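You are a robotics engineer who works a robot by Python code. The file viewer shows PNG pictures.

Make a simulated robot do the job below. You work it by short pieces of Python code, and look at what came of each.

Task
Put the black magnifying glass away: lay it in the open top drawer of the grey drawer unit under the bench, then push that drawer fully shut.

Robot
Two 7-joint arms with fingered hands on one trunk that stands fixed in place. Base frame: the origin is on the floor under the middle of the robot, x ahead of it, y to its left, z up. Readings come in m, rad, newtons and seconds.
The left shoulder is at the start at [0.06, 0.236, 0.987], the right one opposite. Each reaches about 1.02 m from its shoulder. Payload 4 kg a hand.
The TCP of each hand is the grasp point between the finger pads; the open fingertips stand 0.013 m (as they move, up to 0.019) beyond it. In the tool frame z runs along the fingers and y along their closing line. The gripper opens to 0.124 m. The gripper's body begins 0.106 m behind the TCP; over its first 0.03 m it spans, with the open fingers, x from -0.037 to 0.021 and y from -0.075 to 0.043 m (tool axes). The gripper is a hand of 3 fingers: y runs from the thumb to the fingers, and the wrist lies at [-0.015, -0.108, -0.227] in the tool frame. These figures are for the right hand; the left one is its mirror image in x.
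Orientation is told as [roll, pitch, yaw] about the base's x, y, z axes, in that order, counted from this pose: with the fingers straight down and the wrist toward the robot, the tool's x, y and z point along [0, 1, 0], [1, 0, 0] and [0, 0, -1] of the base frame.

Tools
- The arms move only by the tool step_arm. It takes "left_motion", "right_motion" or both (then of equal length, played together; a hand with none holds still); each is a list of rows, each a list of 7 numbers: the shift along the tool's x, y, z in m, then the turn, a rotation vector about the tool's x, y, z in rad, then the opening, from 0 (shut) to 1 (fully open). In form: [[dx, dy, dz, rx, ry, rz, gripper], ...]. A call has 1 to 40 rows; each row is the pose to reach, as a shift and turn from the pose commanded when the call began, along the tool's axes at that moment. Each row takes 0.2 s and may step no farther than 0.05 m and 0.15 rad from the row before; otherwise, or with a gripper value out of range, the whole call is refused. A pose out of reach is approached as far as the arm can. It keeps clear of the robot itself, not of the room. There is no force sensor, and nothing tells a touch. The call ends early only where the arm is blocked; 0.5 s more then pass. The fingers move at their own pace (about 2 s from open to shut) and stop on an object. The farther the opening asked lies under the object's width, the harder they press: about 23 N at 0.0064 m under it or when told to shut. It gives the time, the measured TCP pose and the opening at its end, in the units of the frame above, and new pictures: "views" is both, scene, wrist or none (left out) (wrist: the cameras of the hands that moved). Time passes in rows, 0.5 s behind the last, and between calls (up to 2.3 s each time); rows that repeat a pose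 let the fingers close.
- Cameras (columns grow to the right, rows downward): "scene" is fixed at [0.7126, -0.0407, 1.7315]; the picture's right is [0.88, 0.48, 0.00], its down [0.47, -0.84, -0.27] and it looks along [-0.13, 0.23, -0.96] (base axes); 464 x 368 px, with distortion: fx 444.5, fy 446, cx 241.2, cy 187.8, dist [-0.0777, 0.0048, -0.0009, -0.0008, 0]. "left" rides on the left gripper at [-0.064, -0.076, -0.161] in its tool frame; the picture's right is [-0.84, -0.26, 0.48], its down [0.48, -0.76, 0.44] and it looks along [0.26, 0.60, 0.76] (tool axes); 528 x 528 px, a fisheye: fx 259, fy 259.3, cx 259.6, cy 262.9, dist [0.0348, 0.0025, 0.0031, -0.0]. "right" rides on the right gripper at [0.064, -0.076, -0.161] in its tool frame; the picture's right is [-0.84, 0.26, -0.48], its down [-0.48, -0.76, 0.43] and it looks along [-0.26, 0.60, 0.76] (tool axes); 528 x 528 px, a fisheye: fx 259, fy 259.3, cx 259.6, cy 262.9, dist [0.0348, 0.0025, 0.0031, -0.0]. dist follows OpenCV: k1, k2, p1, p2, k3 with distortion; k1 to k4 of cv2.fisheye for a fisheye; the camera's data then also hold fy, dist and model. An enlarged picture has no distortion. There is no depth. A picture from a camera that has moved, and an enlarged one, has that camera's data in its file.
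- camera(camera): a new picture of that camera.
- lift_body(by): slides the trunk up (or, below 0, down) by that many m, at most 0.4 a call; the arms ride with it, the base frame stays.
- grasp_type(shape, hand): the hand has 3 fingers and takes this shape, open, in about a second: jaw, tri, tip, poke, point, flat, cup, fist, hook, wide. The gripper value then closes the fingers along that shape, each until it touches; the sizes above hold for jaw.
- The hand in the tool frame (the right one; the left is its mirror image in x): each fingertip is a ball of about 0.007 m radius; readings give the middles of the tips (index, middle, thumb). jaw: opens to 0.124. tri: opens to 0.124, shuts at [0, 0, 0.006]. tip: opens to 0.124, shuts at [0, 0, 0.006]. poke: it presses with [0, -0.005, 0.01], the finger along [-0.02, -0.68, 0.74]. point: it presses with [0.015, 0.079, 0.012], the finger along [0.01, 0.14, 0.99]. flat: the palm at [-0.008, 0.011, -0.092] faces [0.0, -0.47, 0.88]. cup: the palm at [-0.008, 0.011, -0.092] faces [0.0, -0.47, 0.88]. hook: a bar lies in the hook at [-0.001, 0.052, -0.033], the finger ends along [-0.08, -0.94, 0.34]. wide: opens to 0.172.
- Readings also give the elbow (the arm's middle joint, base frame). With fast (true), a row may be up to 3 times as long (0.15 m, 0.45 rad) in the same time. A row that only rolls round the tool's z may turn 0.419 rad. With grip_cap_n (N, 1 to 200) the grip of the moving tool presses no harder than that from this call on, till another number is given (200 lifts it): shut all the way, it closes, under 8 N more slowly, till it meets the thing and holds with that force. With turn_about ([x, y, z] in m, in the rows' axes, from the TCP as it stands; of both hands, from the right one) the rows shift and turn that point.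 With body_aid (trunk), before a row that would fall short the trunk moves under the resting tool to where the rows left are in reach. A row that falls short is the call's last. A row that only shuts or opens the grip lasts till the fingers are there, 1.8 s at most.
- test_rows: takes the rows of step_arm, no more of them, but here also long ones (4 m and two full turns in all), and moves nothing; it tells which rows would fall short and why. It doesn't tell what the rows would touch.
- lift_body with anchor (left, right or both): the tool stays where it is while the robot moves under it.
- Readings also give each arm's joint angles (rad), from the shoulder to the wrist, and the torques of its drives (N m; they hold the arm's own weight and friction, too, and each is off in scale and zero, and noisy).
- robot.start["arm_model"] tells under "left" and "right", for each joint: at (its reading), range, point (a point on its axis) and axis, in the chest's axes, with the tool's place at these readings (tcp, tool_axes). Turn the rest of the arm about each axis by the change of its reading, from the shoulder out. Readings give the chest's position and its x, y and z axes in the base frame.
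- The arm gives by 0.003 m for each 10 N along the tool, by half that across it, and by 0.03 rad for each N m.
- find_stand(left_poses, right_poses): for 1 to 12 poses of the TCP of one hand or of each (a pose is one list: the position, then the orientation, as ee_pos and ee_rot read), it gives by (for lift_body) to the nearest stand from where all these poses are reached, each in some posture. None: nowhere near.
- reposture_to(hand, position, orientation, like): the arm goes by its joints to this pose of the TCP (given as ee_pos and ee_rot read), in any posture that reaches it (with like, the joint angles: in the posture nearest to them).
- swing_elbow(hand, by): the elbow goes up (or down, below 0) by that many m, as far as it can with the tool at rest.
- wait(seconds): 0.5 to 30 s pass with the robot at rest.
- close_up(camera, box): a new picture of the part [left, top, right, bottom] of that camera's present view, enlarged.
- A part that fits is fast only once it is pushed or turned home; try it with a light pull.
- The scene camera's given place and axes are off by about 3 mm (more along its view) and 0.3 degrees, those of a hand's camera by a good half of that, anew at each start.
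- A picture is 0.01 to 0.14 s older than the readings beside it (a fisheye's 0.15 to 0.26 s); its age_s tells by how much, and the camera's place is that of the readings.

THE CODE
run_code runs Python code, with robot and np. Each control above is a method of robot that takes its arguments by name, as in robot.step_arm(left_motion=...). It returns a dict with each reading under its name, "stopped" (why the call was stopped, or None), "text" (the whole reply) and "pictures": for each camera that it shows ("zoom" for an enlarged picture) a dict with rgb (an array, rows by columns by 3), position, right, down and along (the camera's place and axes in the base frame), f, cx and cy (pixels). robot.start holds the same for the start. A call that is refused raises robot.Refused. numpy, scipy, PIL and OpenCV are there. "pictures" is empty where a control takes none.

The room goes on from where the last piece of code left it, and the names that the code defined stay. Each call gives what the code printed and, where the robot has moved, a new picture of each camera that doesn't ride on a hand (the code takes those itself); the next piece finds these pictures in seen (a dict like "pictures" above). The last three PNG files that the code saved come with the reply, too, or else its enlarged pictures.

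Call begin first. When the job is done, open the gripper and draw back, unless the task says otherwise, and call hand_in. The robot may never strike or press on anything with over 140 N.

Request:
begin()

```text
The code runs in /workdir/runs/start0.
t: 0.0
left_ee_pos: [0.5608, 0.3446, 0.9263]
left_ee_rot: [-0.001, 0.003, 0.0]
left_width: 0.1234
left_shape: jaw
left_fingertips: [[-0.0087, 0.0694, 0.0045], [0.0091, 0.0688, 0.0055], [0.0001, -0.0684, 0.0022]]
left_joint angles: [-0.719, 0.147, -0.932, 2.126, -0.241, 0.23, -0.066]
left_joint torques: [-4.45, -4.61, 3.73, -6.8, 0.11, -0.76, 0.15]
left_elbow: [0.1428, 0.3416, 1.3648]
right_ee_pos: [0.6626, -0.093, 0.9982]
right_ee_rot: [0.001, 0.001, 0.0]
right_width: 0.1236
right_shape: jaw
right_fingertips: [[0.0075, 0.0686, 0.0047], [-0.0088, 0.0686, 0.0047], [-0.0003, -0.0689, 0.0025]]
right_joint angles: [-0.312, 0.422, 0.098, 1.712, -0.939, 0.695, 0.925]
right_joint torques: [-5.24, -12.99, 4.99, -7.54, -0.51, -0.66, 0.02]
right_elbow: [0.2484, -0.2948, 1.3336]
trunk travel left (down, up): [-0.35, 0.24]
chest position: [0.0015, 0.0, 0.9854]
chest axes: [[1.0, 0.0004, -0.0018], [-0.0004, 1.0, -0.0004], [0.0018, 0.0004, 1.0]]
at 0 s; pictures: scene
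```

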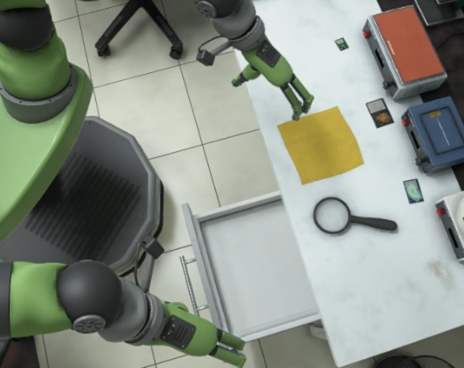

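```python
from PIL import Image
import cv2
def save(p,name,scale=1):
    im=Image.fromarray(np.asarray(p['rgb']).astype(np.uint8))
    if scale!=1: im=im.resize((int(im.width*scale),int(im.height*scale)),Image.LANCZOS)
    im.save(name)
print(robot.start.keys())
print(robot.start['text'])
print(robot.start['arm_model'])
S0=robot.start['pictures']['scene']
print({k:v for k,v in S0.items() if k!='rgb'})
save(S0,'s0.png',2.5)
L0=robot.camera(camera='left')['pictures']['left'];R0=robot.camera(camera='right')['pictures']['right']
save(L0,'l0.png',1.7);save(R0,'r0.png',1.7)
print({k:v for k,v in R0.items() if k!='rgb'})
```

```text
dict_keys(['stopped', 'text', 't', 'left_ee_pos', 'left_ee_rot', 'left_width', 'left_shape', 'left_fingertips', 'left_joint angles', 'left_joint torques', 'left_elbow', 'right_ee_pos', 'right_ee_rot', 'right_width', 'right_shape', 'right_fingertips', 'right_joint angles', 'right_joint torques', 'right_elbow', 'trunk travel left (down, up)', 'chest position', 'chest axes', 'pictures', 'arm_model'])
t: 0.0
left_ee_pos: [0.5608, 0.3446, 0.9263]
left_ee_rot: [-0.001, 0.003, 0.0]
left_width: 0.1234
left_shape: jaw
left_fingertips: [[-0.0087, 0.0694, 0.0045], [0.0091, 0.0688, 0.0055], [0.0001, -0.0684, 0.0022]]
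left_joint angles: [-0.719, 0.147, -0.932, 2.126, -0.241, 0.23, -0.066]
left_joint torques: [-4.45, -4.61, 3.73, -6.8, 0.11, -0.76, 0.15]
left_elbow: [0.1428, 0.3416, 1.3648]
right_ee_pos: [0.6626, -0.093, 0.9982]
right_ee_rot: [0.001, 0.001, 0.0]
right_width: 0.1236
right_shape: jaw
right_fingertips: [[0.0075, 0.0686, 0.0047], [-0.0088, 0.0686, 0.0047], [-0.0003, -0.0689, 0.0025]]
right_joint angles: [-0.312, 0.422, 0.098, 1.712, -0.939, 0.695, 0.925]
right_joint torques: [-5.24, -12.99, 4.99, -7.54, -0.51, -0.66, 0.02]
right_elbow: [0.2484, -0.2948, 1.3336]
trunk travel left (down, up): [-0.35, 0.24]
chest position: [0.0015, 0.0, 0.9854]
chest axes: [[1.0, 0.0004, -0.0018], [-0.0004, 1.0, -0.0004], [0.0018, 0.0004, 1.0]]
{'left': {'at': [-0.71873, 0.14731, -0.93148, 2.12633, -0.24155, 0.23021, -0.06667], 'range': [[-2.25147, 2.25147], [-1.46608, 2.05949], [-2.56563, 2.56563], [0.03491, 2.56563], [-2.86234, 2.86234], [-2.00713, 2.00713], [-3.00197, 3.00197]], 'point': [[0.0585, 0.1762, -0.1612], [0.0582, 0.2352, 0.0005], [0.0712, 0.2648, 0.1153], [0.1397, 0.3406, 0.3772], [0.2549, 0.3542, 0.3302], [0.4492, 0.3582, 0.1688], [0.4914, 0.3582, 0.113]], 'axis': [[-0.0017, 0.3425, 0.9395], [0.6589, 0.7071, -0.2566], [-0.1087, -0.248, -0.9626], [-0.2041, 0.9533, -0.2226], [-0.7693, -0.0156, 0.6387], [-0.0533, 0.9978, -0.0399], [-0.6037, -0.0004, 0.7972]], 'slides': [False, False, False, False, False, False, False], 'tcp': [0.5573, 0.3432, -0.0576], 'tool_axes': [[-0.0003, 1.0, 0.0003], [1.0, 0.0003, 0.0024], [0.0024, 0.0003, -1.0]]}, 'right': {'at': [-0.31241, 0.42272, 0.09774, 1.71287, -0.93899, 0.69499, 0.9252], 'range': [[-2.25147, 2.25147], [-1.46608, 2.05949], [-2.56563, 2.56563], [0.03491, 2.56563], [-2.86234, 2.86234], [-2.00713, 2.00713], [-3.00197, 3.00197]], 'point':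 [[0.0585, -0.1769, -0.1613], [0.0582, -0.236, 0.0003], [0.1046, -0.2592, 0.1077], [0.2456, -0.2942, 0.3484], [0.3569, -0.2382, 0.3369], [0.5516, -0.1088, 0.2411], [0.5938, -0.1088, 0.1853]], 'axis': [[0.0017, 0.3433, -0.9392], [-0.308, 0.8937, 0.3261], [0.3887, -0.1946, 0.9006], [-0.3912, 0.8501, 0.3526], [0.7707, 0.512, -0.3793], [-0.6369, 0.6016, -0.4821], [0.6038, 0.0006, -0.7971]], 'slides': [False, False, False, False, False, False, False], 'tcp': [0.6597, -0.0936, 0.0146], 'tool_axes': [[-0.0005, 1.0, 0.0004], [1.0, 0.0005, 0.0025], [0.0025, 0.0004, -1.0]]}}
{'position': array([ 0.7126, -0.0407,  1.7315]), 'right': array([0.8752, 0.4837, 0.    ]), 'down': array([ 0.466 , -0.8432, -0.2682]), 'along': array([-0.1297,  0.2347, -0.9634]), 'f': 444.5, 'cx': 241.2, 'cy': 187.8, 'fy': 446.0, 'dist': array([-0.0777,  0.0048, -0.0009, -0.0008,  0.    ]), 'model': 'radial', 'age_s': 0.024}
{'position': array([ 0.5873, -0.0281,  1.1609]), 'right': array([ 0.2577, -0.838 ,  0.4809]), 'down': array([-0.7606, -0.4829, -0.4339]), 'along': array([ 0.5959, -0.254 , -0.7618]), 'f': 259.0, 'cx': 259.6, 'cy': 262.9, 'fy': 259.3, 'dist': array([ 0.0348,  0.0025,  0.0031, -0.    ]), 'model': 'fisheye', 'age_s': 0.164}
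at 0 s; pictures: s0.png, l0.png, r0.png
```

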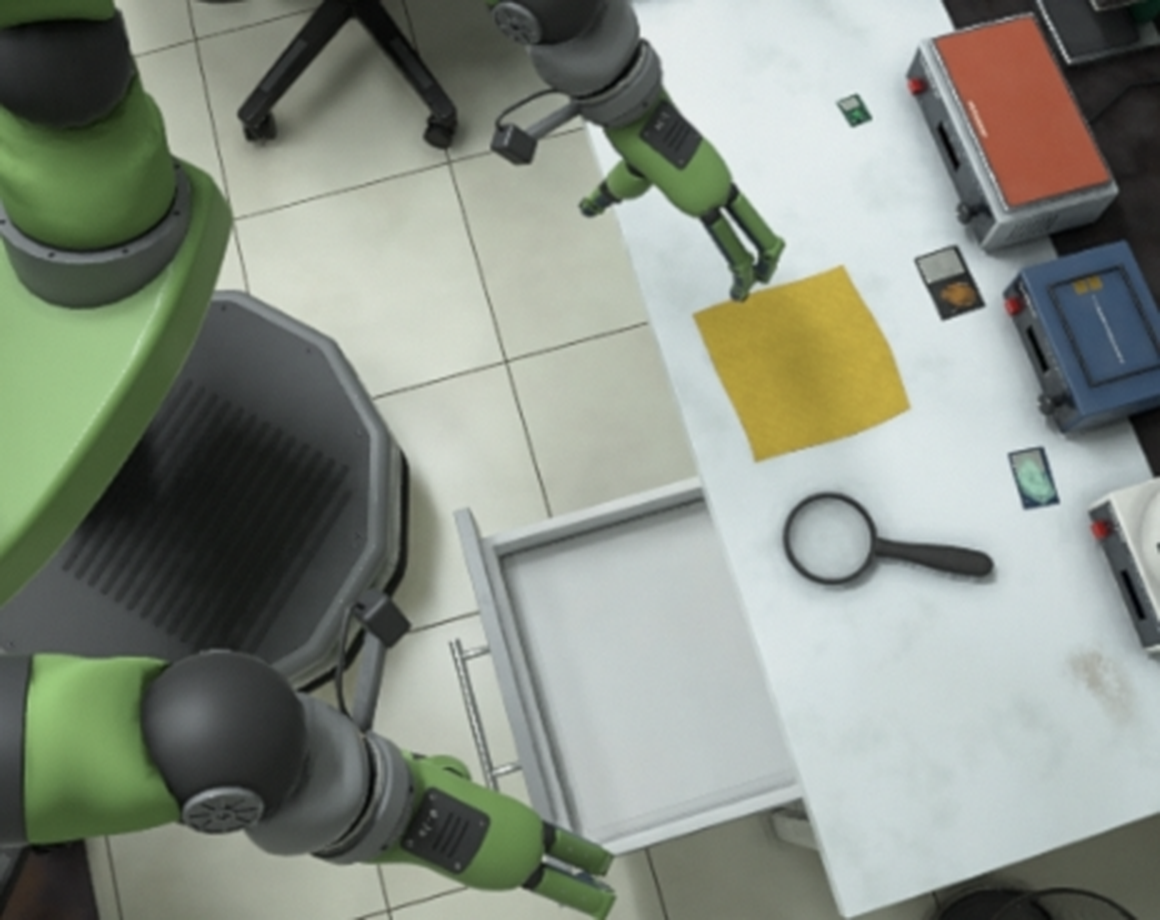

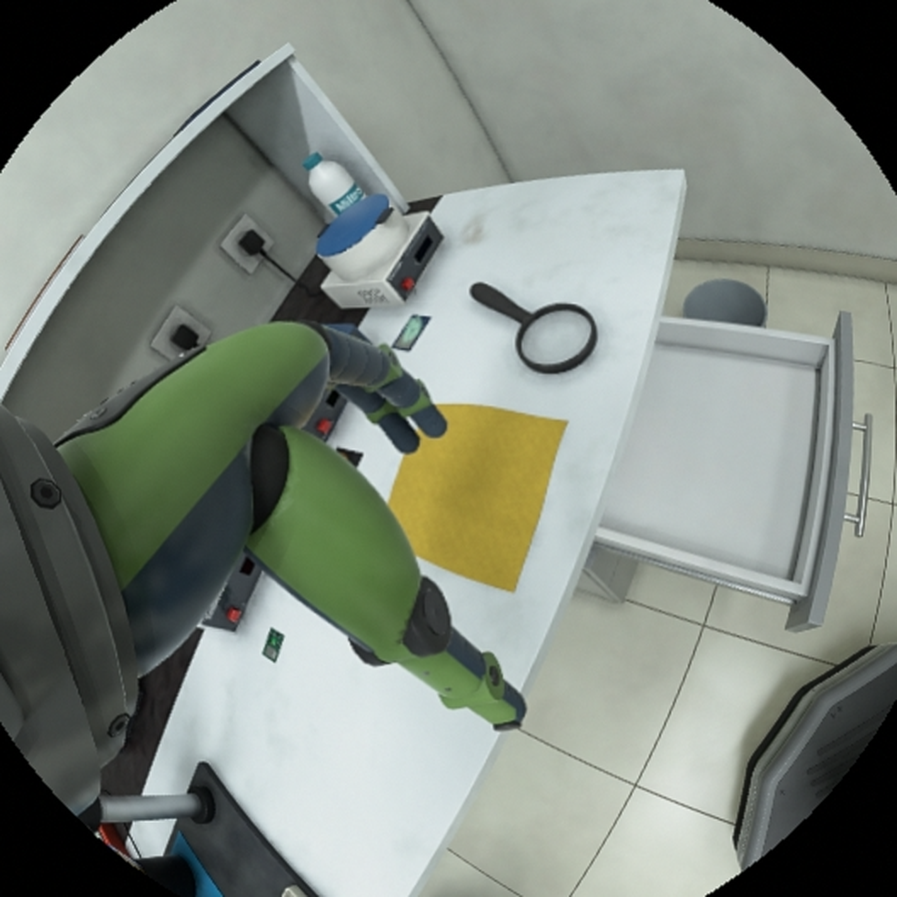

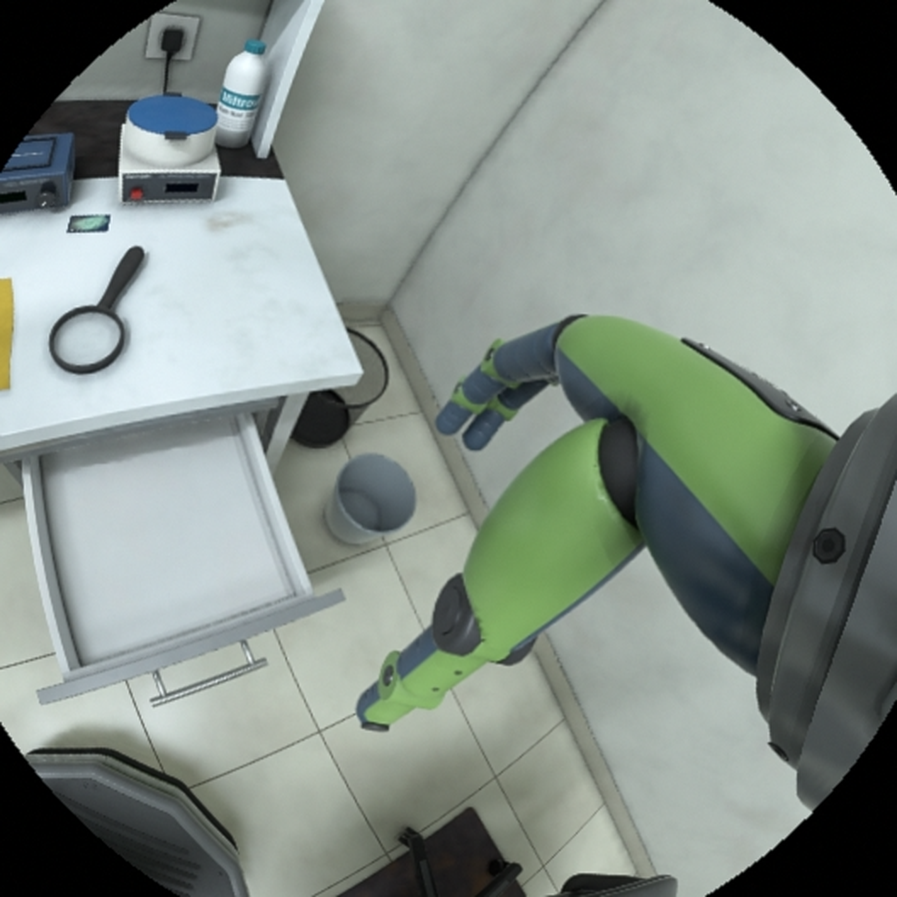

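```python
from scipy.spatial.transform import Rotation as Rot
from scipy.optimize import least_squares
np.set_printoptions(precision=4,suppress=True)
def KK(p): return np.array([[p['f'],0,p['cx']],[0,p.get('fy',p['f']),p['cy']],[0,0,1.]])
def RR(p):
    M=np.array([p['right'],p['down'],p['along']],float).T
    u,s,vt=np.linalg.svd(M);return u@vt
def ray(p,u,v):
    pt=np.array([[[u,v]]],float)
    m=p.get('model')
    if m=='fisheye': n=cv2.fisheye.undistortPoints(pt,KK(p),np.array(p['dist'],float))[0,0]
    elif p.get('dist') is not None: n=cv2.undistortPoints(pt,KK(p),np.array(p['dist'],float))[0,0]
    else: n=np.array([(u-p['cx'])/p['f'],(v-p['cy'])/p.get('fy',p['f'])])
    d=RR(p)@np.array([n[0],n[1],1.]);return np.array(p['position'],float),d/np.linalg.norm(d)
def proj(p,X):
    X=np.atleast_2d(X).astype(float);c=(X-np.array(p['position']))@RR(p)
    m=p.get('model')
    if m=='fisheye':
        r=np.hypot(c[:,0],c[:,1]);th=np.arctan2(r,c[:,2]);k=p['dist']
        td=th*(1+k[0]*th**2+k[1]*th**4+k[2]*th**6+k[3]*th**8)
        return np.c_[p['cx']+p['f']*td*c[:,0]/r,p['cy']+p['fy']*td*c[:,1]/r]
    d=np.array(p['dist'],float) if p.get('dist') is not None else np.zeros(5)
    return cv2.projectPoints(c,np.zeros(3),np.zeros(3),KK(p),d)[0][:,0]
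def onz(p,u,v,z):
    o,d=ray(p,u,v);return o+d*(z-o[2])/d[2]
def tri(obs):
    A=np.zeros((3,3));b=np.zeros(3);rs=[ray(*o) for o in obs]
    for o,d in rs:
        M=np.eye(3)-np.outer(d,d);A+=M;b+=M@o
    X=np.linalg.solve(A,b)
    return X,np.array([np.linalg.norm(np.cross(X-o,d)) for o,d in rs])
def sc(u,s): return (u+.5)/s-.5
def T3(s,l,r):
    obs=[]
    if s: obs.append((S0,sc(s[0],2.5),sc(s[1],2.5)))
    if l: obs.append((L0,sc(l[0],1.7),sc(l[1],1.7)))
    if r: obs.append((R0,sc(r[0],1.7),sc(r[1],1.7)))
    return tri(obs)
print('lens',T3((829,538),(556,338),(87,339)))
print('hend',T3((990,565),(474,289),(138,250)))
print('bench corner',T3((845,917),(685,171),(362,373)))
print('cloth c',T3((756,461),(568,421),(9,388)))
print('front left top',T3((462,511),(805,628),(40,696)))
print('front right top',T3(None,(845,313),(342,596)))
print('bar l',T3((454,641),(860,536),(152,703)))
print('bar r',T3(None,(869,415),(266,662)))
print('in floor fl',T3((507,566),(796,568),(80,661)))
print('in floor fr',T3(None,(816,372),(294,594)))
for cam,box in [('scene',[295,180,415,250]),('scene',[165,180,335,365]),('right',[0,130,120,250])]:
    z=robot.close_up(camera=cam,box=box)['pictures']['zoom'];print({k:v for k,v in z.items() if k!='rgb'},z['rgb'].shape)
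```

```text
lens (array([0.7886, 0.2396, 0.7627]), array([0.0017, 0.001 , 0.0017]))
hend (array([0.9257, 0.2858, 0.7644]), array([0.0011, 0.0015, 0.0018]))
bench corner (array([ 0.9447, -0.0402,  0.7509]), array([0.0027, 0.0013, 0.0035]))
cloth c (array([0.6989, 0.2717, 0.7601]), array([0.001 , 0.0008, 0.0012]))
front left top (array([0.4454, 0.1359, 0.5599]), array([0.0063, 0.0041, 0.0034]))
front right top (array([ 0.7369, -0.1548,  0.5814]), array([0.0008, 0.0008]))
bar l (array([0.5011, 0.0108, 0.5239]), array([0.0038, 0.0003, 0.0036]))
bar r (array([ 0.6176, -0.101 ,  0.5311]), array([0.0003, 0.0003]))
in floor fl (array([0.5108, 0.1099, 0.5485]), array([0.0071, 0.0014, 0.0062]))
in floor fr (array([ 0.7276, -0.1052,  0.4939]), array([0.0017, 0.0017]))
{'position': array([ 0.7126, -0.0407,  1.7315]), 'right': array([0.8752, 0.4837, 0.    ]), 'down': array([ 0.466 , -0.8432, -0.2682]), 'along': array([-0.1297,  0.2347, -0.9634]), 'f': 1683.9, 'cx': -204.3, 'cy': 82.2, 'age_s': 0.024} (374, 464, 3)
{'position': array([ 0.7126, -0.0407,  1.7315]), 'right': array([0.8752, 0.4837, 0.    ]), 'down': array([ 0.466 , -0.8432, -0.2682]), 'along': array([-0.1297,  0.2347, -0.9634]), 'f': 885.8, 'cx': 213.8, 'cy': 15.4, 'age_s': 0.024} (374, 464, 3)
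{'position': array([ 0.5873, -0.0281,  1.1609]), 'right': array([ 0.2577, -0.838 ,  0.4809]), 'down': array([-0.7606, -0.4829, -0.4339]), 'along': array([ 0.5959, -0.254 , -0.7618]), 'f': 502.6, 'cx': 824.9, 'cy': 488.5, 'age_s': 0.164} (528, 528, 3)
at 0 s; pictures: 004_zoom.png, 005_zoom.png, 006_zoom.png
```

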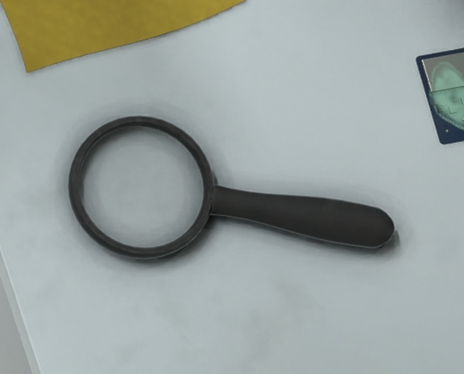

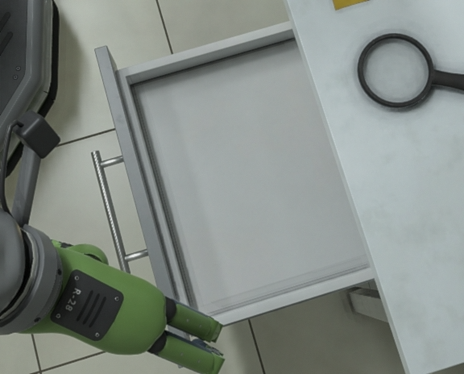

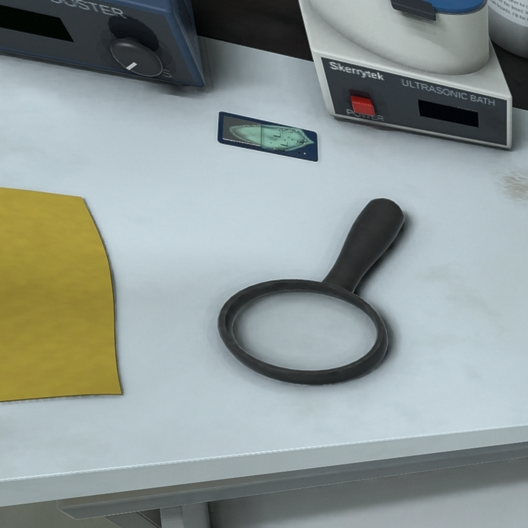

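```python
def zoom(cam,box,name=None,scale=2):
    z=robot.close_up(camera=cam,box=box)['pictures']['zoom']
    if name: save(z,name,scale)
    return z
Zs=zoom('scene',[165,180,335,365],'zs.png',2)
Zl=zoom('left',[330,170,528,385],'zl.png',2)
Zr=zoom('right',[0,215,220,430],'zr.png',2)
```

```text
at 0 s; pictures: zs.png, zl.png, zr.png
```

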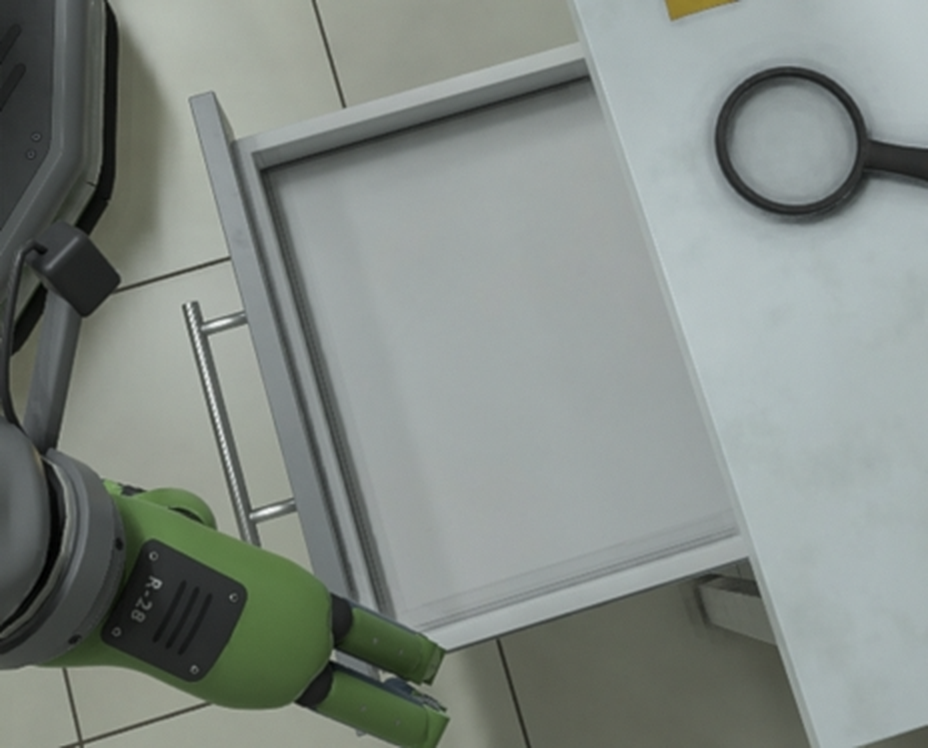

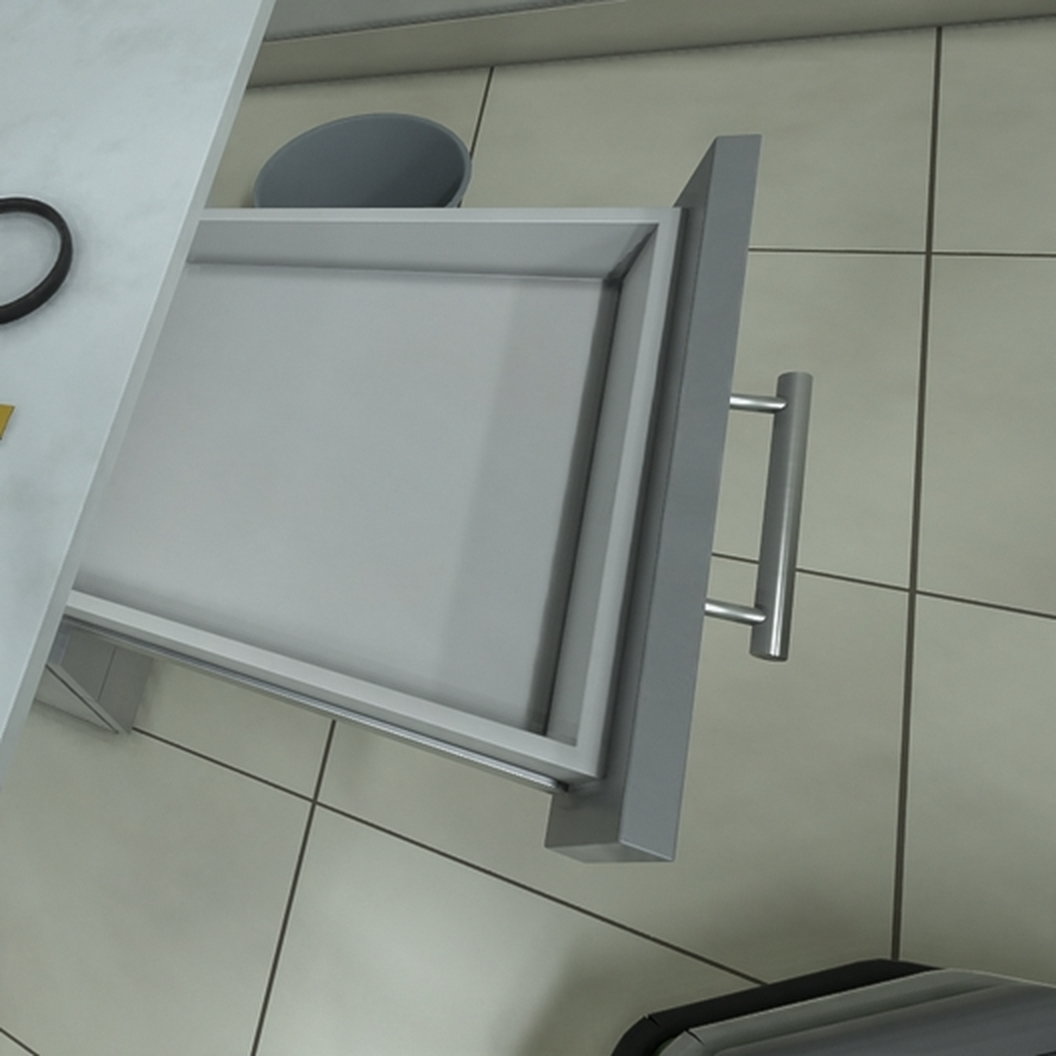

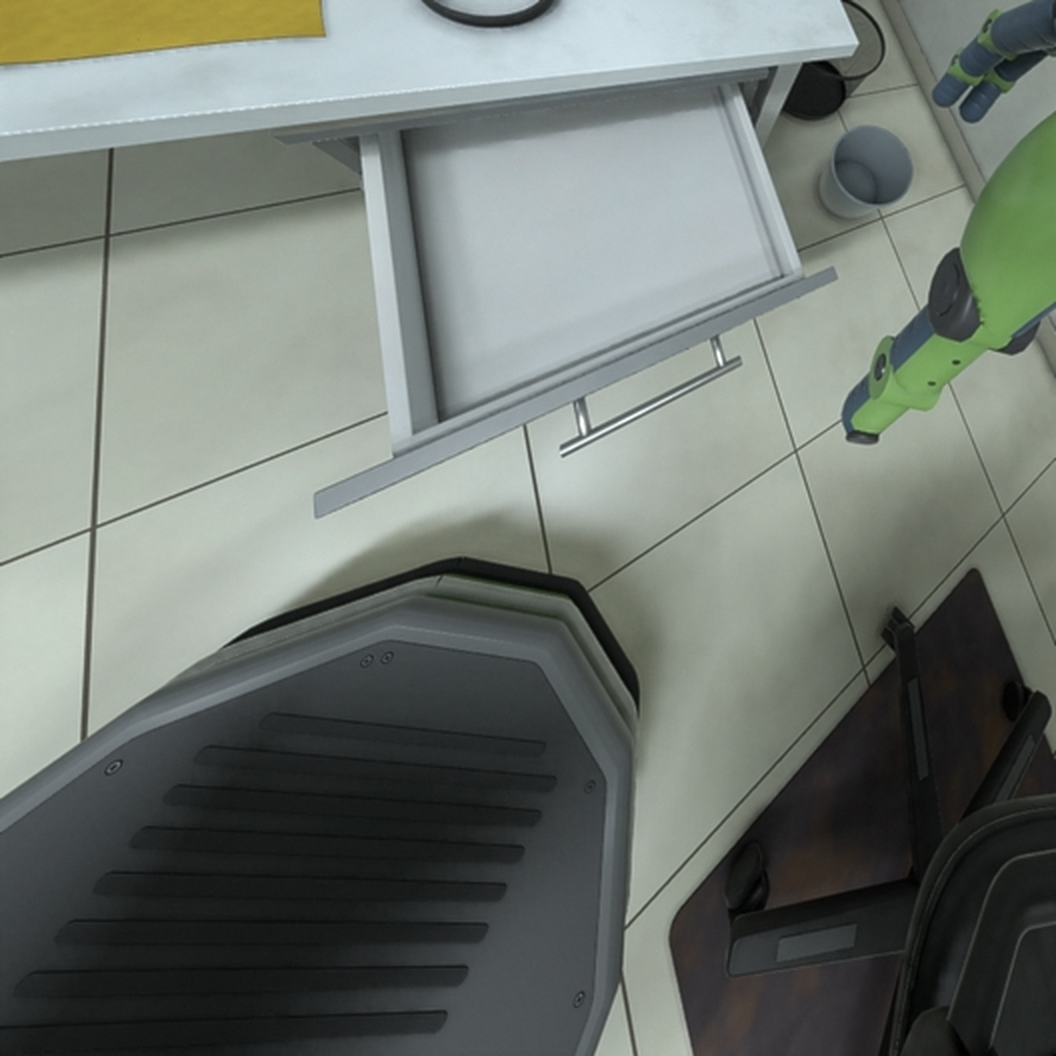

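```python
def TZ(s,l,r):
    obs=[]
    for P,q in ((Zs,s),(Zl,l),(Zr,r)):
        if q: obs.append((P,sc(q[0],2),sc(q[1],2)))
    return tri(obs)
pts={
'front L top outer':TZ((190,98),(675,860),(315,518)),
'front L top inner':TZ((212,92),(620,845),(314,494)),
'front R top outer':TZ(None,(761,135),(837,279)),
'front R top inner':TZ(None,(717,136),(832,267)),
'box FL top outer':TZ((234,141),(601,779),(394,457)),
'box FL top inner':TZ((252,151),(577,745),(412,433)),
'box FR top inner':TZ(None,(658,223),(783,276)),
'box FR top outer':TZ(None,(682,209),(803,275)),
'floor FL':TZ((264,171),None,(440,421)),
'floor FR':TZ(None,(612,282),None) if False else (np.zeros(3),0),
'bar L':TZ((190,304),(770,655),(562,452)),
'bar R':TZ(None,(795,376),(740,360)),
'front L bottom inner':(np.zeros(3),0)
}
for k,v in pts.items(): print(k,v)
a=pts['front L top outer'][0];b=pts['front R top outer'][0]
e=(b-a);print(e,np.linalg.norm(e),np.degrees(np.arctan2(e[1],e[0])))
for z in (0.48,0.49,0.5,0.51,0.52,.53): print(z,onz(Zl,sc(612,2),sc(282,2),z),onz(Zs,sc(264,2),sc(171,2),z))
print([onz(Zs,sc(u,2),sc(v,2),0.755) for u,v in((570,0),(815,748))])
print([onz(Zs,sc(u,2),sc(v,2),0.555) for u,v in((234,141),(582,42),(443,652),(748,555))])
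```

```text
front L top outer (array([0.4418, 0.1254, 0.5833]), array([0.0034, 0.0012, 0.0026]))
front L top inner (array([0.4518, 0.1371, 0.5795]), array([0.0039, 0.0013, 0.0029]))
front R top outer (array([ 0.7313, -0.1616,  0.5828]), array([0.0002, 0.0002]))
front R top inner (array([ 0.7422, -0.1492,  0.5843]), array([0.0001, 0.0001]))
box FL top outer (array([0.476 , 0.1177, 0.5547]), array([0.0029, 0.0009, 0.0023]))
box FL top inner (array([0.492 , 0.1172, 0.56  ]), array([0.0031, 0.0008, 0.0024]))
box FR top inner (array([ 0.7125, -0.0983,  0.5759]), array([0.0013, 0.0013]))
box FR top outer (array([ 0.7239, -0.1238,  0.5593]), array([0.0014, 0.0014]))
floor FL (array([0.5069, 0.1048, 0.5741]), array([0.0012, 0.0012]))
floor FR (array([0., 0., 0.]), 0)
bar L (array([0.5012, 0.0105, 0.5228]), array([0.0032, 0.0009, 0.003 ]))
bar R (array([ 0.618 , -0.1017,  0.5284]), array([0., 0.]))
front L bottom inner (array([0., 0., 0.]), 0)
[ 0.2895 -0.2871 -0.0005] 0.40768135935451694 -44.762022578485414
0.48 [ 0.7324 -0.1208  0.48  ] [0.4914 0.1162 0.48  ]
0.49 [ 0.7284 -0.1142  0.49  ] [0.4931 0.1149 0.49  ]
0.5 [ 0.7243 -0.1076  0.5   ] [0.4949 0.1137 0.5   ]
0.51 [ 0.7202 -0.101   0.51  ] [0.4967 0.1124 0.51  ]
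0.52 [ 0.7162 -0.0944  0.52  ] [0.4984 0.1112 0.52  ]
0.53 [ 0.7121 -0.0878  0.53  ] [0.5002 0.1099 0.53  ]
[array([0.6435, 0.253 , 0.755 ]), array([ 0.9403, -0.0414,  0.755 ])]
[array([0.4764, 0.1148, 0.555 ]), array([0.6506, 0.2905, 0.555 ]), array([ 0.7581, -0.1037,  0.555 ]), array([0.9   , 0.0415, 0.555 ])]
at 0 s; pictures: none, as the robot has not moved
```

```python
RB=np.array([[0,1,0],[1,0,0],[0,0,-1.]]).T
def Rof(rpy): return Rot.from_euler('xyz',rpy).as_matrix()@RB
def rpy(R): return Rot.from_matrix(R@RB.T).as_euler('xyz')
U=np.array([np.cos(np.radians(45.24)),np.sin(np.radians(45.24)),0]);V=np.array([-U[1],U[0],0]);Z=np.array([0,0,1.])
def uvz(X): X=np.array(X);return np.array([X@U,X@V,X[2]])
def B(u,v,z): return u*U+v*V+z*Z
last=robot.start
grip={'left':1.0,'right':1.0}
def pose(h): return np.array(last[h+'_ee_pos']),Rof(last[h+'_ee_rot'])
def mkrows(h,way,g=None,step=0.03,astep=0.1,start=None):
    p0,R0_=start or pose(h);rows=[];pp,Rp=p0,R0_
    g=grip[h] if g is None else g
    for p,R in way:
        p=np.array(p,float);R=Rp if R is None else R
        rv=Rot.from_matrix(Rp.T@R).as_rotvec()
        n=max(1,int(np.ceil(max(np.linalg.norm(p-pp)/step,np.linalg.norm(rv)/astep))))
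        for i in range(1,n+1):
            t=i/n;pi=pp+(p-pp)*t;Ri=Rp@Rot.from_rotvec(rv*t).as_matrix()
            rows.append([*map(float,R0_.T@(pi-p0)),*map(float,Rot.from_matrix(R0_.T@Ri).as_rotvec()),float(g)])
        pp,Rp=p,R
    return rows
def rep(h):
    r=last;print(h,'t',r['t'],'pos',np.array(r[h+'_ee_pos']),'uvz',uvz(r[h+'_ee_pos']),'rot',r[h+'_ee_rot'],'w',r[h+'_width'],'stopped',r['stopped'])
    print('  q',r[h+'_joint angles'],'tau',r[h+'_joint torques'],'elbow',r[h+'_elbow'])
def go(h,way,g=None,step=0.03,astep=0.1,**kw):
    global last
    rows=mkrows(h,way,g,step,astep)
    if g is not None: grip[h]=g
    last=robot.step_arm(**{h+'_motion':rows},**kw);rep(h);return last
def test(h,way,step=0.1,astep=0.3):
    r=robot.test_rows(**{h+'_motion':mkrows(h,way,None,step,astep)});print(r['text']);return r
def Rz(a): return Rot.from_euler('z',a,degrees=True).as_matrix()
def Rg(yaw,tilt): return Rz(yaw)@Rot.from_euler('x',tilt,degrees=True).as_matrix()@RB
for t in (0,10,20):
    for sgn in (1,):
        R=Rg(-71.4,-t*sgn)
        print('tilt',t,'toolz',R[:,2],'wrist',np.array([0.86,0.2635,0.768])+R@np.array([0.015,-0.108,-0.227]))
print('room corner',uvz(onz(R0,sc(388,1.7),sc(325,1.7),0)),uvz(onz(R0,sc(640,1.7),sc(880,1.7),0)))
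for t in (0,10,20):
    print('---',t)
    R=Rg(-71.4,t)
    test('left',[((0.86,0.2635,0.85),R),((0.86,0.2635,0.768),R)])
```

```text
tilt 0 toolz [ 0.  0. -1.] wrist [0.8398 0.3706 0.995 ]
tilt 10 toolz [-0.1646 -0.0554 -0.9848] wrist [0.8769 0.3831 0.9889]
tilt 20 toolz [-0.3242 -0.1091 -0.9397] wrist [0.9125 0.3951 0.9762]
room corner [ 1.294  -1.3712  0.    ] [-1.0945 -1.3316  0.    ]
--- 0
left hand would fall short: row 5, 6 (row 5: the arm is stretched; short by 0.017 m and 0.07 rad; no clear posture reaches the last pose from here; it does with the tool turned by [0.175, -0.489, 0.0] rad about the base axes; with body_aid the robot looks for a place from which the rows are in reach)
left fingertips at the last pose, as now bent (base frame): [[0.874, 0.195, 0.765], [0.89, 0.2, 0.765], [0.837, 0.328, 0.768]]
--- 10
every row is in reach
left fingertips at the last pose, as now bent (base frame): [[0.875, 0.195, 0.764], [0.89, 0.2, 0.767], [0.838, 0.328, 0.768]]
--- 20
every row is in reach
left fingertips at the last pose, as now bent (base frame): [[0.876, 0.195, 0.763], [0.891, 0.2, 0.768], [0.838, 0.328, 0.768]]
at 0 s; pictures: scene
```

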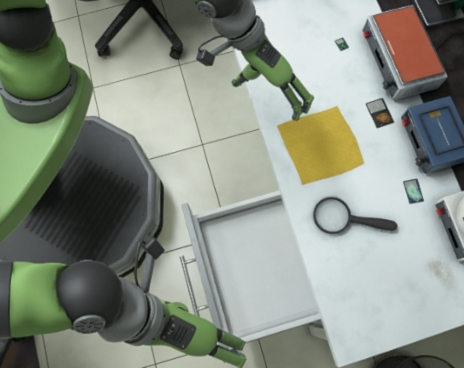

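```python
R=Rg(-71.4,12)
print(robot.find_stand(left_poses=[[*map(float,B(0.52,-0.43,0.515)),*map(float,rpy(Rg(45,12)))]])['text'])
print(robot.find_stand(left_poses=[[0.86,0.2635,0.768,*map(float,rpy(R))],[*map(float,B(0.52,-0.43,0.515)),*map(float,rpy(Rg(45,12)))]])['text'])
r=go('left',[((0.85,0.262,0.87),R)],views='wrist')
L1=r['pictures']['left'];save(L1,'l1.png',1.7)
```

```text
by: -0.2
by: None
left t 4.2 pos [0.8508 0.2628 0.8734] uvz [ 0.7857 -0.4191  0.8734] rot [0.213, 0.0, -1.246] w 0.1235 stopped None
  q [0.147, 0.988, 0.126, 0.796, 0.173, 1.021, -1.546] tau [-10.11, -29.15, 5.3, -6.75, 0.78, -0.37, 0.14] elbow [0.4104, 0.3439, 1.1462]
at 4 s; pictures: scene, l1.png
```

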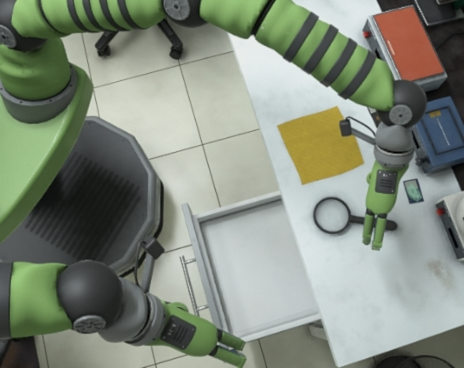

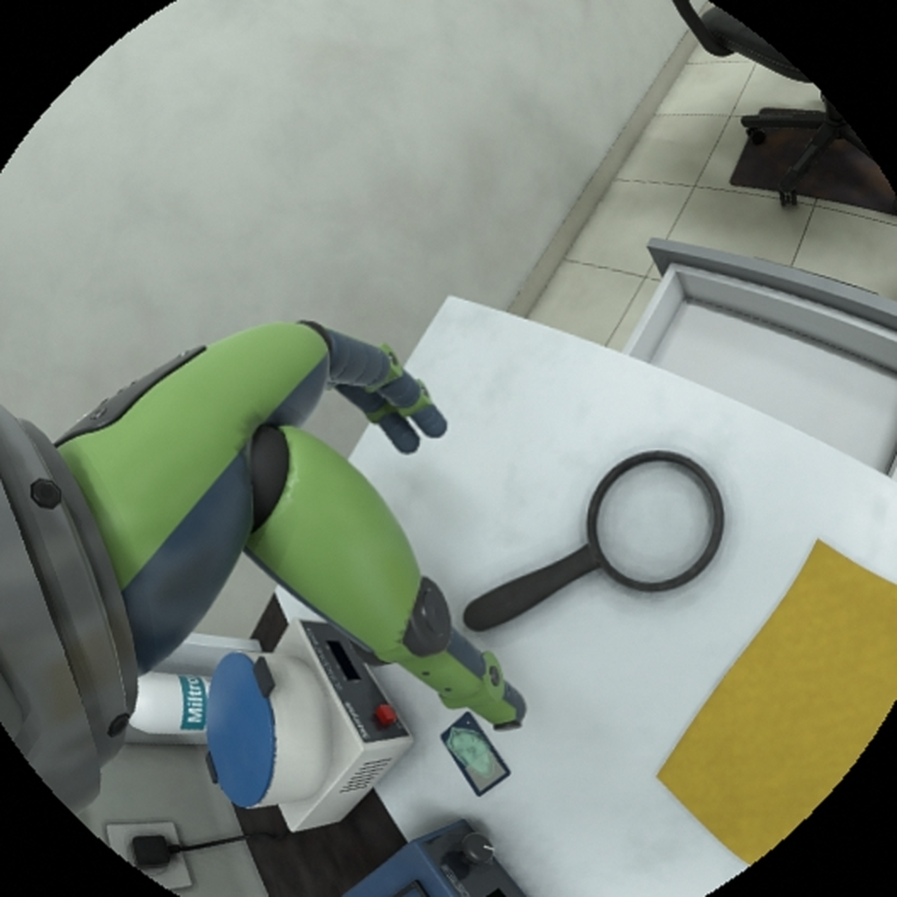

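```python
Ml=zoom('left',[265,245,435,415],'ml.png',2)
Mr=zoom('right',[0,135,100,235],'mr.png',2)
Ms=zoom('scene',[295,130,435,250],'ms.png',2)
```

```text
at 4 s; pictures: ml.png, mr.png, ms.png
```

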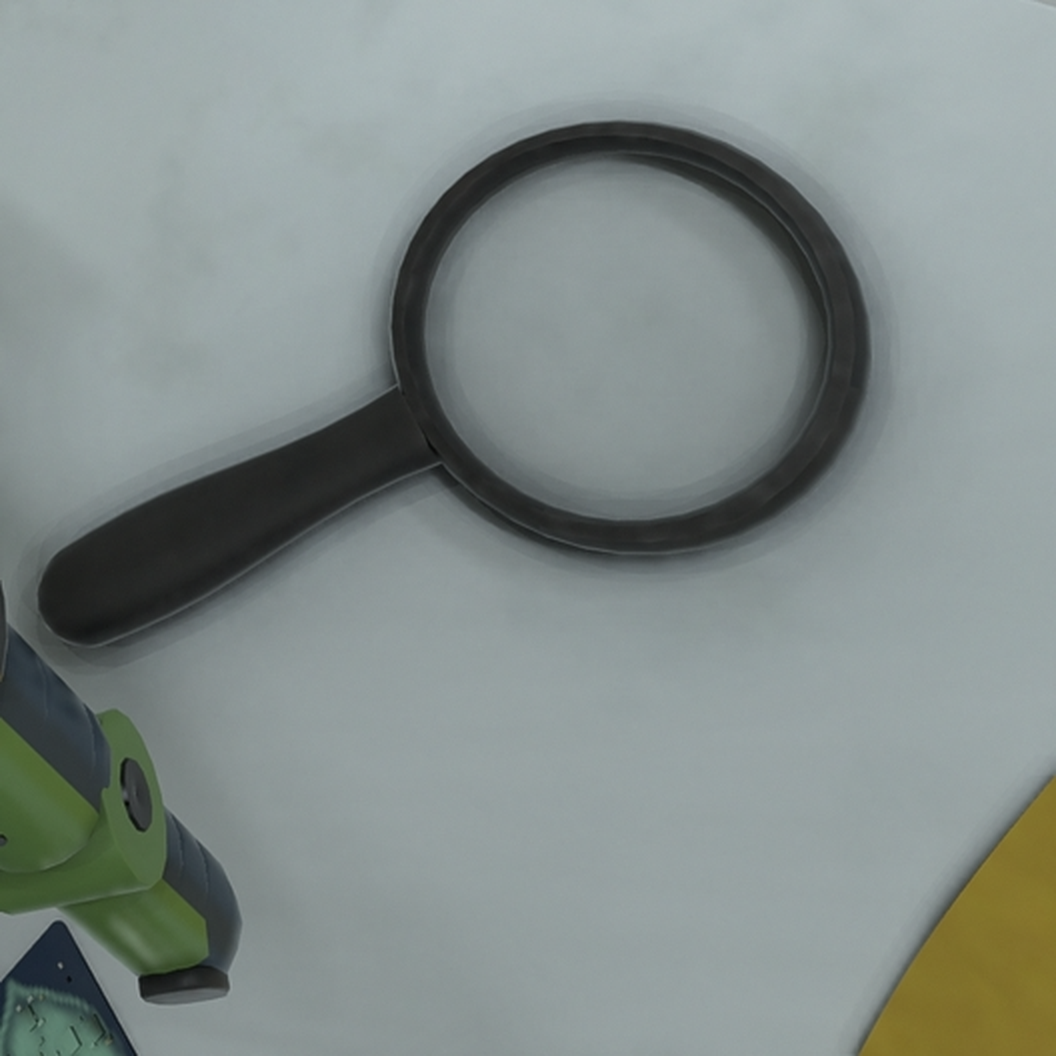

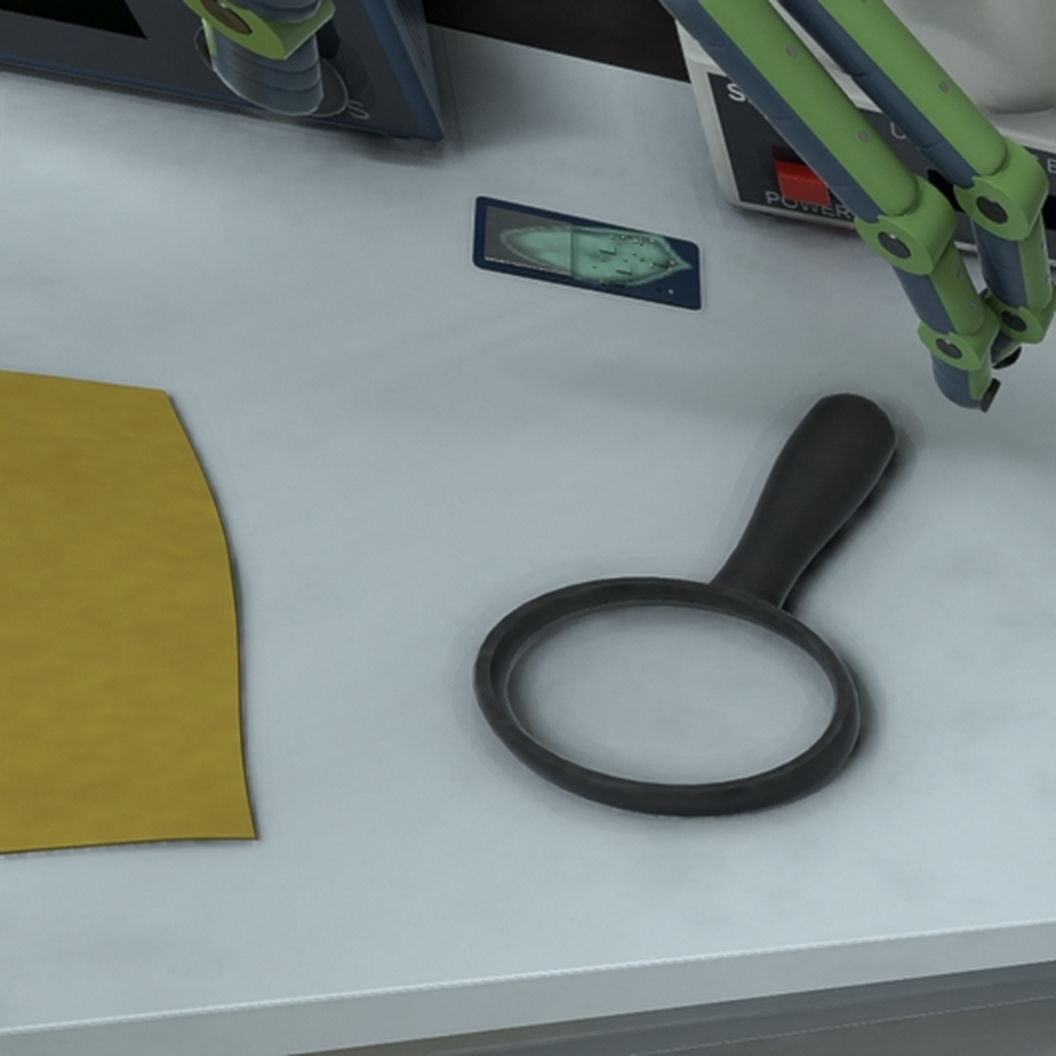

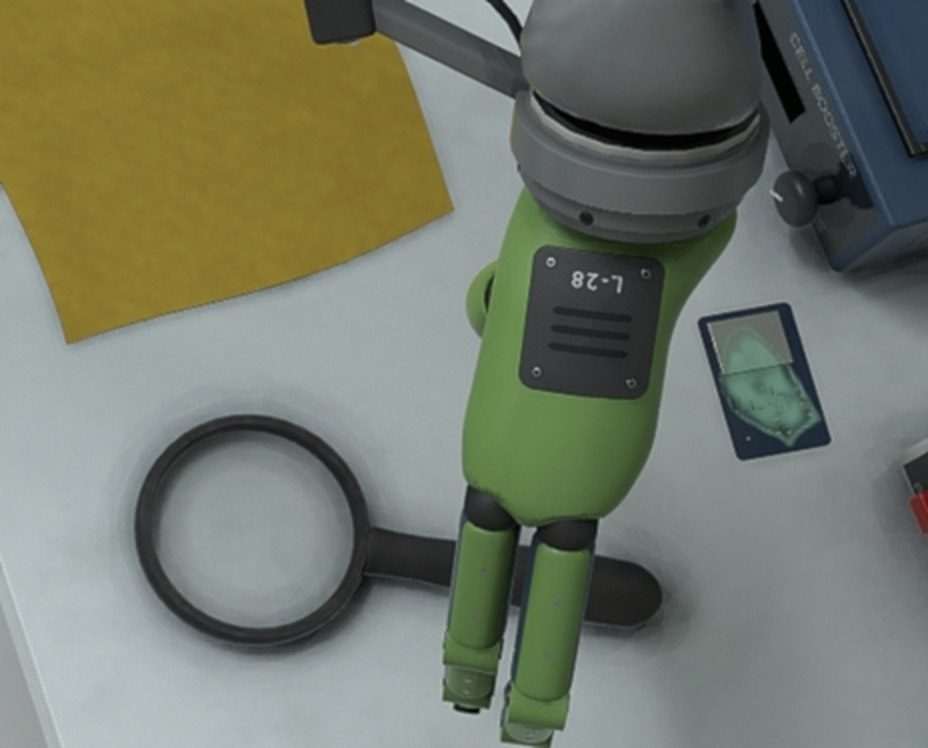

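```python
def TM(s,l,r):
    obs=[]
    for P,q in ((Ms,s),(Ml,l),(Mr,r)):
        if q: obs.append((P,sc(q[0],2),sc(q[1],2)))
    return tri(obs)
print('card corner',TM((738,461),(60,918),(701,310)))
print('card corner lr',TM(None,(60,918),(701,310)))
print('cloth corner',tri([(Ms,sc(67,2),sc(344,2)),(Mr,sc(257,2),sc(839,2)),(L1,sc(818,1.7),sc(539,1.7)),(L0,sc(568,1.7),sc(421,1.7))]))
print('cloth corner2',tri([(Ms,sc(454,2),sc(210,2)),(Mr,sc(166,2),sc(391,2)),(L1,sc(657,1.7),sc(776,1.7))]))
print('bench corner',tri([(L1,sc(449,1.7),sc(295,1.7)),(R0,sc(362,1.7),sc(373,1.7)),(L0,sc(685,1.7),sc(171,1.7))]))
# ring fit
def dark(P,th=75):
    g=np.asarray(P['rgb']).astype(float).max(2);return g<th
from scipy import ndimage as ni
def comp(P,u,v):
    l,n=ni.label(dark(P));return l==l[int(v),int(u)]
ml=comp(Ml,100,270);mr=comp(Mr,410,240)
def outline(m):
    c,_=cv2.findContours(m.astype(np.uint8),cv2.RETR_EXTERNAL,cv2.CHAIN_APPROX_NONE);return max(c,key=len)[:,0]
import matplotlib
```

```text
card corner (array([0.9347, 0.3502, 0.7558]), array([0.0016, 0.0018, 0.0017]))
card corner lr (array([0.9323, 0.3497, 0.7582]), array([0.0014, 0.0014]))
cloth corner (array([0.7004, 0.272 , 0.7561]), array([0.0023, 0.0014, 0.0013, 0.0003]))
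cloth corner2 (array([0.8025, 0.3859, 0.7606]), array([0.0013, 0.0007, 0.0007]))
bench corner (array([ 0.9416, -0.0376,  0.7538]), array([0.0003, 0.0016, 0.0019]))
Traceback (most recent call last):
  File "code8", line 20, in <module>
    import matplotlib
ModuleNotFoundError: No module named 'matplotlib'
at 4 s; pictures: none, as the robot has not moved
```

```python
ol=outline(ml);orr=outline(mr)
im=np.full((700,1100,3),255,np.uint8)
for z in (0.758,0.762,0.766):
    res=[]
    for P,o in ((Ml,ol),(Mr,orr)):
        X=np.array([onz(P,u,v,z) for u,v in o])[:,:2]
        d=np.array([np.cos(np.radians(18.6)),np.sin(np.radians(18.6))]);n=np.array([-d[1],d[0]])
        c0=np.array([0.7886,0.2396]);s=(X-c0)@d;t=(X-c0)@n
        ring=s<0.03
        f=least_squares(lambda p:np.hypot(s[ring]-p[0],t[ring]-p[1])-p[2],[0,0,.04]).x
        print(z,'ring',f,'end',s.max(),[ (a,round((t[abs(s-a)<.002].max()+t[abs(s-a)<.002].min())/2,4),round(np.ptp(t[abs(s-a)<.002]),4)) for a in (.055,.065,.075,.09,.11,.125)])
```

```text
0.758 ring [ 0.0025 -0.0003  0.0427] end 0.15418848231746538 [(0.055, np.float64(0.0004), np.float64(0.0183)), (0.065, np.float64(0.0002), np.float64(0.0182)), (0.075, np.float64(-0.0), np.float64(0.0193)), (0.09, np.float64(-0.0001), np.float64(0.0231)), (0.11, np.float64(-0.0001), np.float64(0.0266)), (0.125, np.float64(-0.0003), np.float64(0.0273))]
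0.758 ring [0.0053 0.0028 0.0448] end 0.16036396813023832 [(0.055, np.float64(0.0021), np.float64(0.0219)), (0.065, np.float64(0.002), np.float64(0.0213)), (0.075, np.float64(0.0018), np.float64(0.0223)), (0.09, np.float64(0.0017), np.float64(0.0257)), (0.11, np.float64(0.0019), np.float64(0.0295)), (0.125, np.float64(0.0022), np.float64(0.0309))]
0.762 ring [0.002  0.0009 0.042 ] end 0.15132617190852787 [(0.055, np.float64(0.0015), np.float64(0.0178)), (0.065, np.float64(0.0014), np.float64(0.0182)), (0.075, np.float64(0.0011), np.float64(0.0194)), (0.09, np.float64(0.0013), np.float64(0.0232)), (0.11, np.float64(0.001), np.float64(0.0267)), (0.125, np.float64(0.001), np.float64(0.0268))]
0.762 ring [0.0024 0.0011 0.0443] end 0.15603469279833868 [(0.055, np.float64(0.0001), np.float64(0.0213)), (0.065, np.float64(-0.0001), np.float64(0.0217)), (0.075, np.float64(-0.0001), np.float64(0.023)), (0.09, np.float64(-0.0001), np.float64(0.0258)), (0.11, np.float64(0.0002), np.float64(0.0297)), (0.125, np.float64(0.0004), np.float64(0.0305))]
0.766 ring [0.0015 0.0021 0.0414] end 0.14846386149959045 [(0.055, np.float64(0.0027), np.float64(0.0175)), (0.065, np.float64(0.0025), np.float64(0.0181)), (0.075, np.float64(0.0024), np.float64(0.0197)), (0.09, np.float64(0.0024), np.float64(0.0233)), (0.11, np.float64(0.0022), np.float64(0.0263)), (0.125, np.float64(0.0022), np.float64(0.0267))]
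0.766 ring [-0.0004 -0.0006  0.0438] end 0.15170541746643904 [(0.055, np.float64(-0.0017), np.float64(0.0208)), (0.065, np.float64(-0.002), np.float64(0.0217)), (0.075, np.float64(-0.0021), np.float64(0.0236)), (0.09, np.float64(-0.002), np.float64(0.0265)), (0.11, np.float64(-0.0017), np.float64(0.0298)), (0.125, np.float64(-0.0015), np.float64(0.0303))]
at 4 s; pictures: none, as the robot has not moved
```

```python
d=np.array([np.cos(np.radians(18.5)),np.sin(np.radians(18.5)),0]);c0=np.array([0.7886,0.2404,0])
G=c0+0.068*d
print(G)
for t in (3,5,7,9):
    print('---',t);R=Rg(-71.5,t)
    test('left',[((*G[:2],0.82),R),((*G[:2],0.768),R)])
for g in (0.14,0.25,0.36):
    last=robot.step_arm(left_motion=[[0,0,0,0,0,0,g]]*2);grip['left']=g
    print(g,last['left_width'],last['left_fingertips'])
```

```text
[0.8531 0.262  0.    ]
--- 3
every row is in reach
left fingertips at the last pose, as now bent (base frame): [[0.866, 0.192, 0.761], [0.882, 0.198, 0.762], [0.829, 0.326, 0.765]]
--- 5
every row is in reach
left fingertips at the last pose, as now bent (base frame): [[0.866, 0.192, 0.761], [0.882, 0.198, 0.763], [0.829, 0.326, 0.765]]
--- 7
every row is in reach
left fingertips at the last pose, as now bent (base frame): [[0.866, 0.192, 0.761], [0.882, 0.198, 0.763], [0.829, 0.326, 0.765]]
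--- 9
every row is in reach
left fingertips at the last pose, as now bent (base frame): [[0.866, 0.193, 0.761], [0.882, 0.198, 0.763], [0.83, 0.326, 0.765]]
0.14 0.0183 [[-0.0087, 0.0161, 0.0046], [0.009, 0.0152, 0.005], [-0.0001, -0.0155, 0.0083]]
0.25 0.0314 [[-0.0073, 0.023, 0.0054], [0.0095, 0.0217, 0.0048], [-0.0008, -0.0225, 0.008]]
0.36 0.0444 [[-0.0085, 0.0295, 0.004], [0.0087, 0.029, 0.0055], [-0.0005, -0.0297, 0.0071]]
at 9 s; pictures: scene
```

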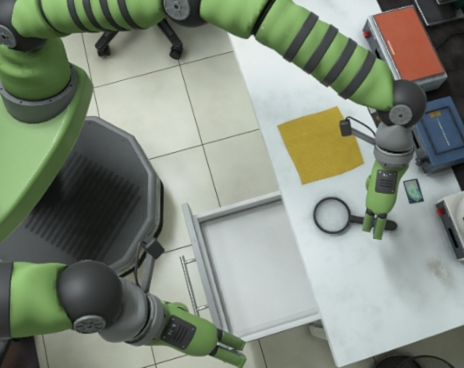

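```python
def Rg2(yaw,tilt=5,pit=5): return Rz(yaw)@Rot.from_euler('x',tilt,degrees=True).as_matrix()@Rot.from_euler('y',pit,degrees=True).as_matrix()@RB
def tips(h):
    p,R=pose(h);return p+np.array(last[h+'_fingertips'])@R.T
Rp=Rg2(-71.5)
test('left',[((*G[:2],0.82),Rp),((*G[:2],0.765),Rp)])
r=go('left',[((*G[:2],0.83),Rp),((*G[:2],0.79),Rp)],step=0.015,astep=0.05)
print(tips('left'))
a=zoom('left',[200,230,400,430],'a.png',2)
b=zoom('right',[0,135,100,235],'b.png',2)
```

```text
every row is in reach
left fingertips at the last pose, as now bent (base frame): [[0.854, 0.23, 0.756], [0.869, 0.236, 0.757], [0.842, 0.289, 0.759]]
left t 10.8 pos [0.8508 0.2598 0.7888] uvz [ 0.7836 -0.4212  0.7888] rot [0.09, 0.088, -1.235] w 0.0444 stopped None
  q [0.129, 1.225, 0.072, 0.518, 0.127, 1.171, -1.464] tau [-11.85, -29.89, 4.13, -7.34, 0.68, -0.3, 0.13] elbow [0.4451, 0.3142, 1.0642]
[[0.8527 0.2298 0.7815]
 [0.8688 0.2359 0.7816]
 [0.841  0.2884 0.7843]]
at 11 s; pictures: scene, a.png, b.png
```

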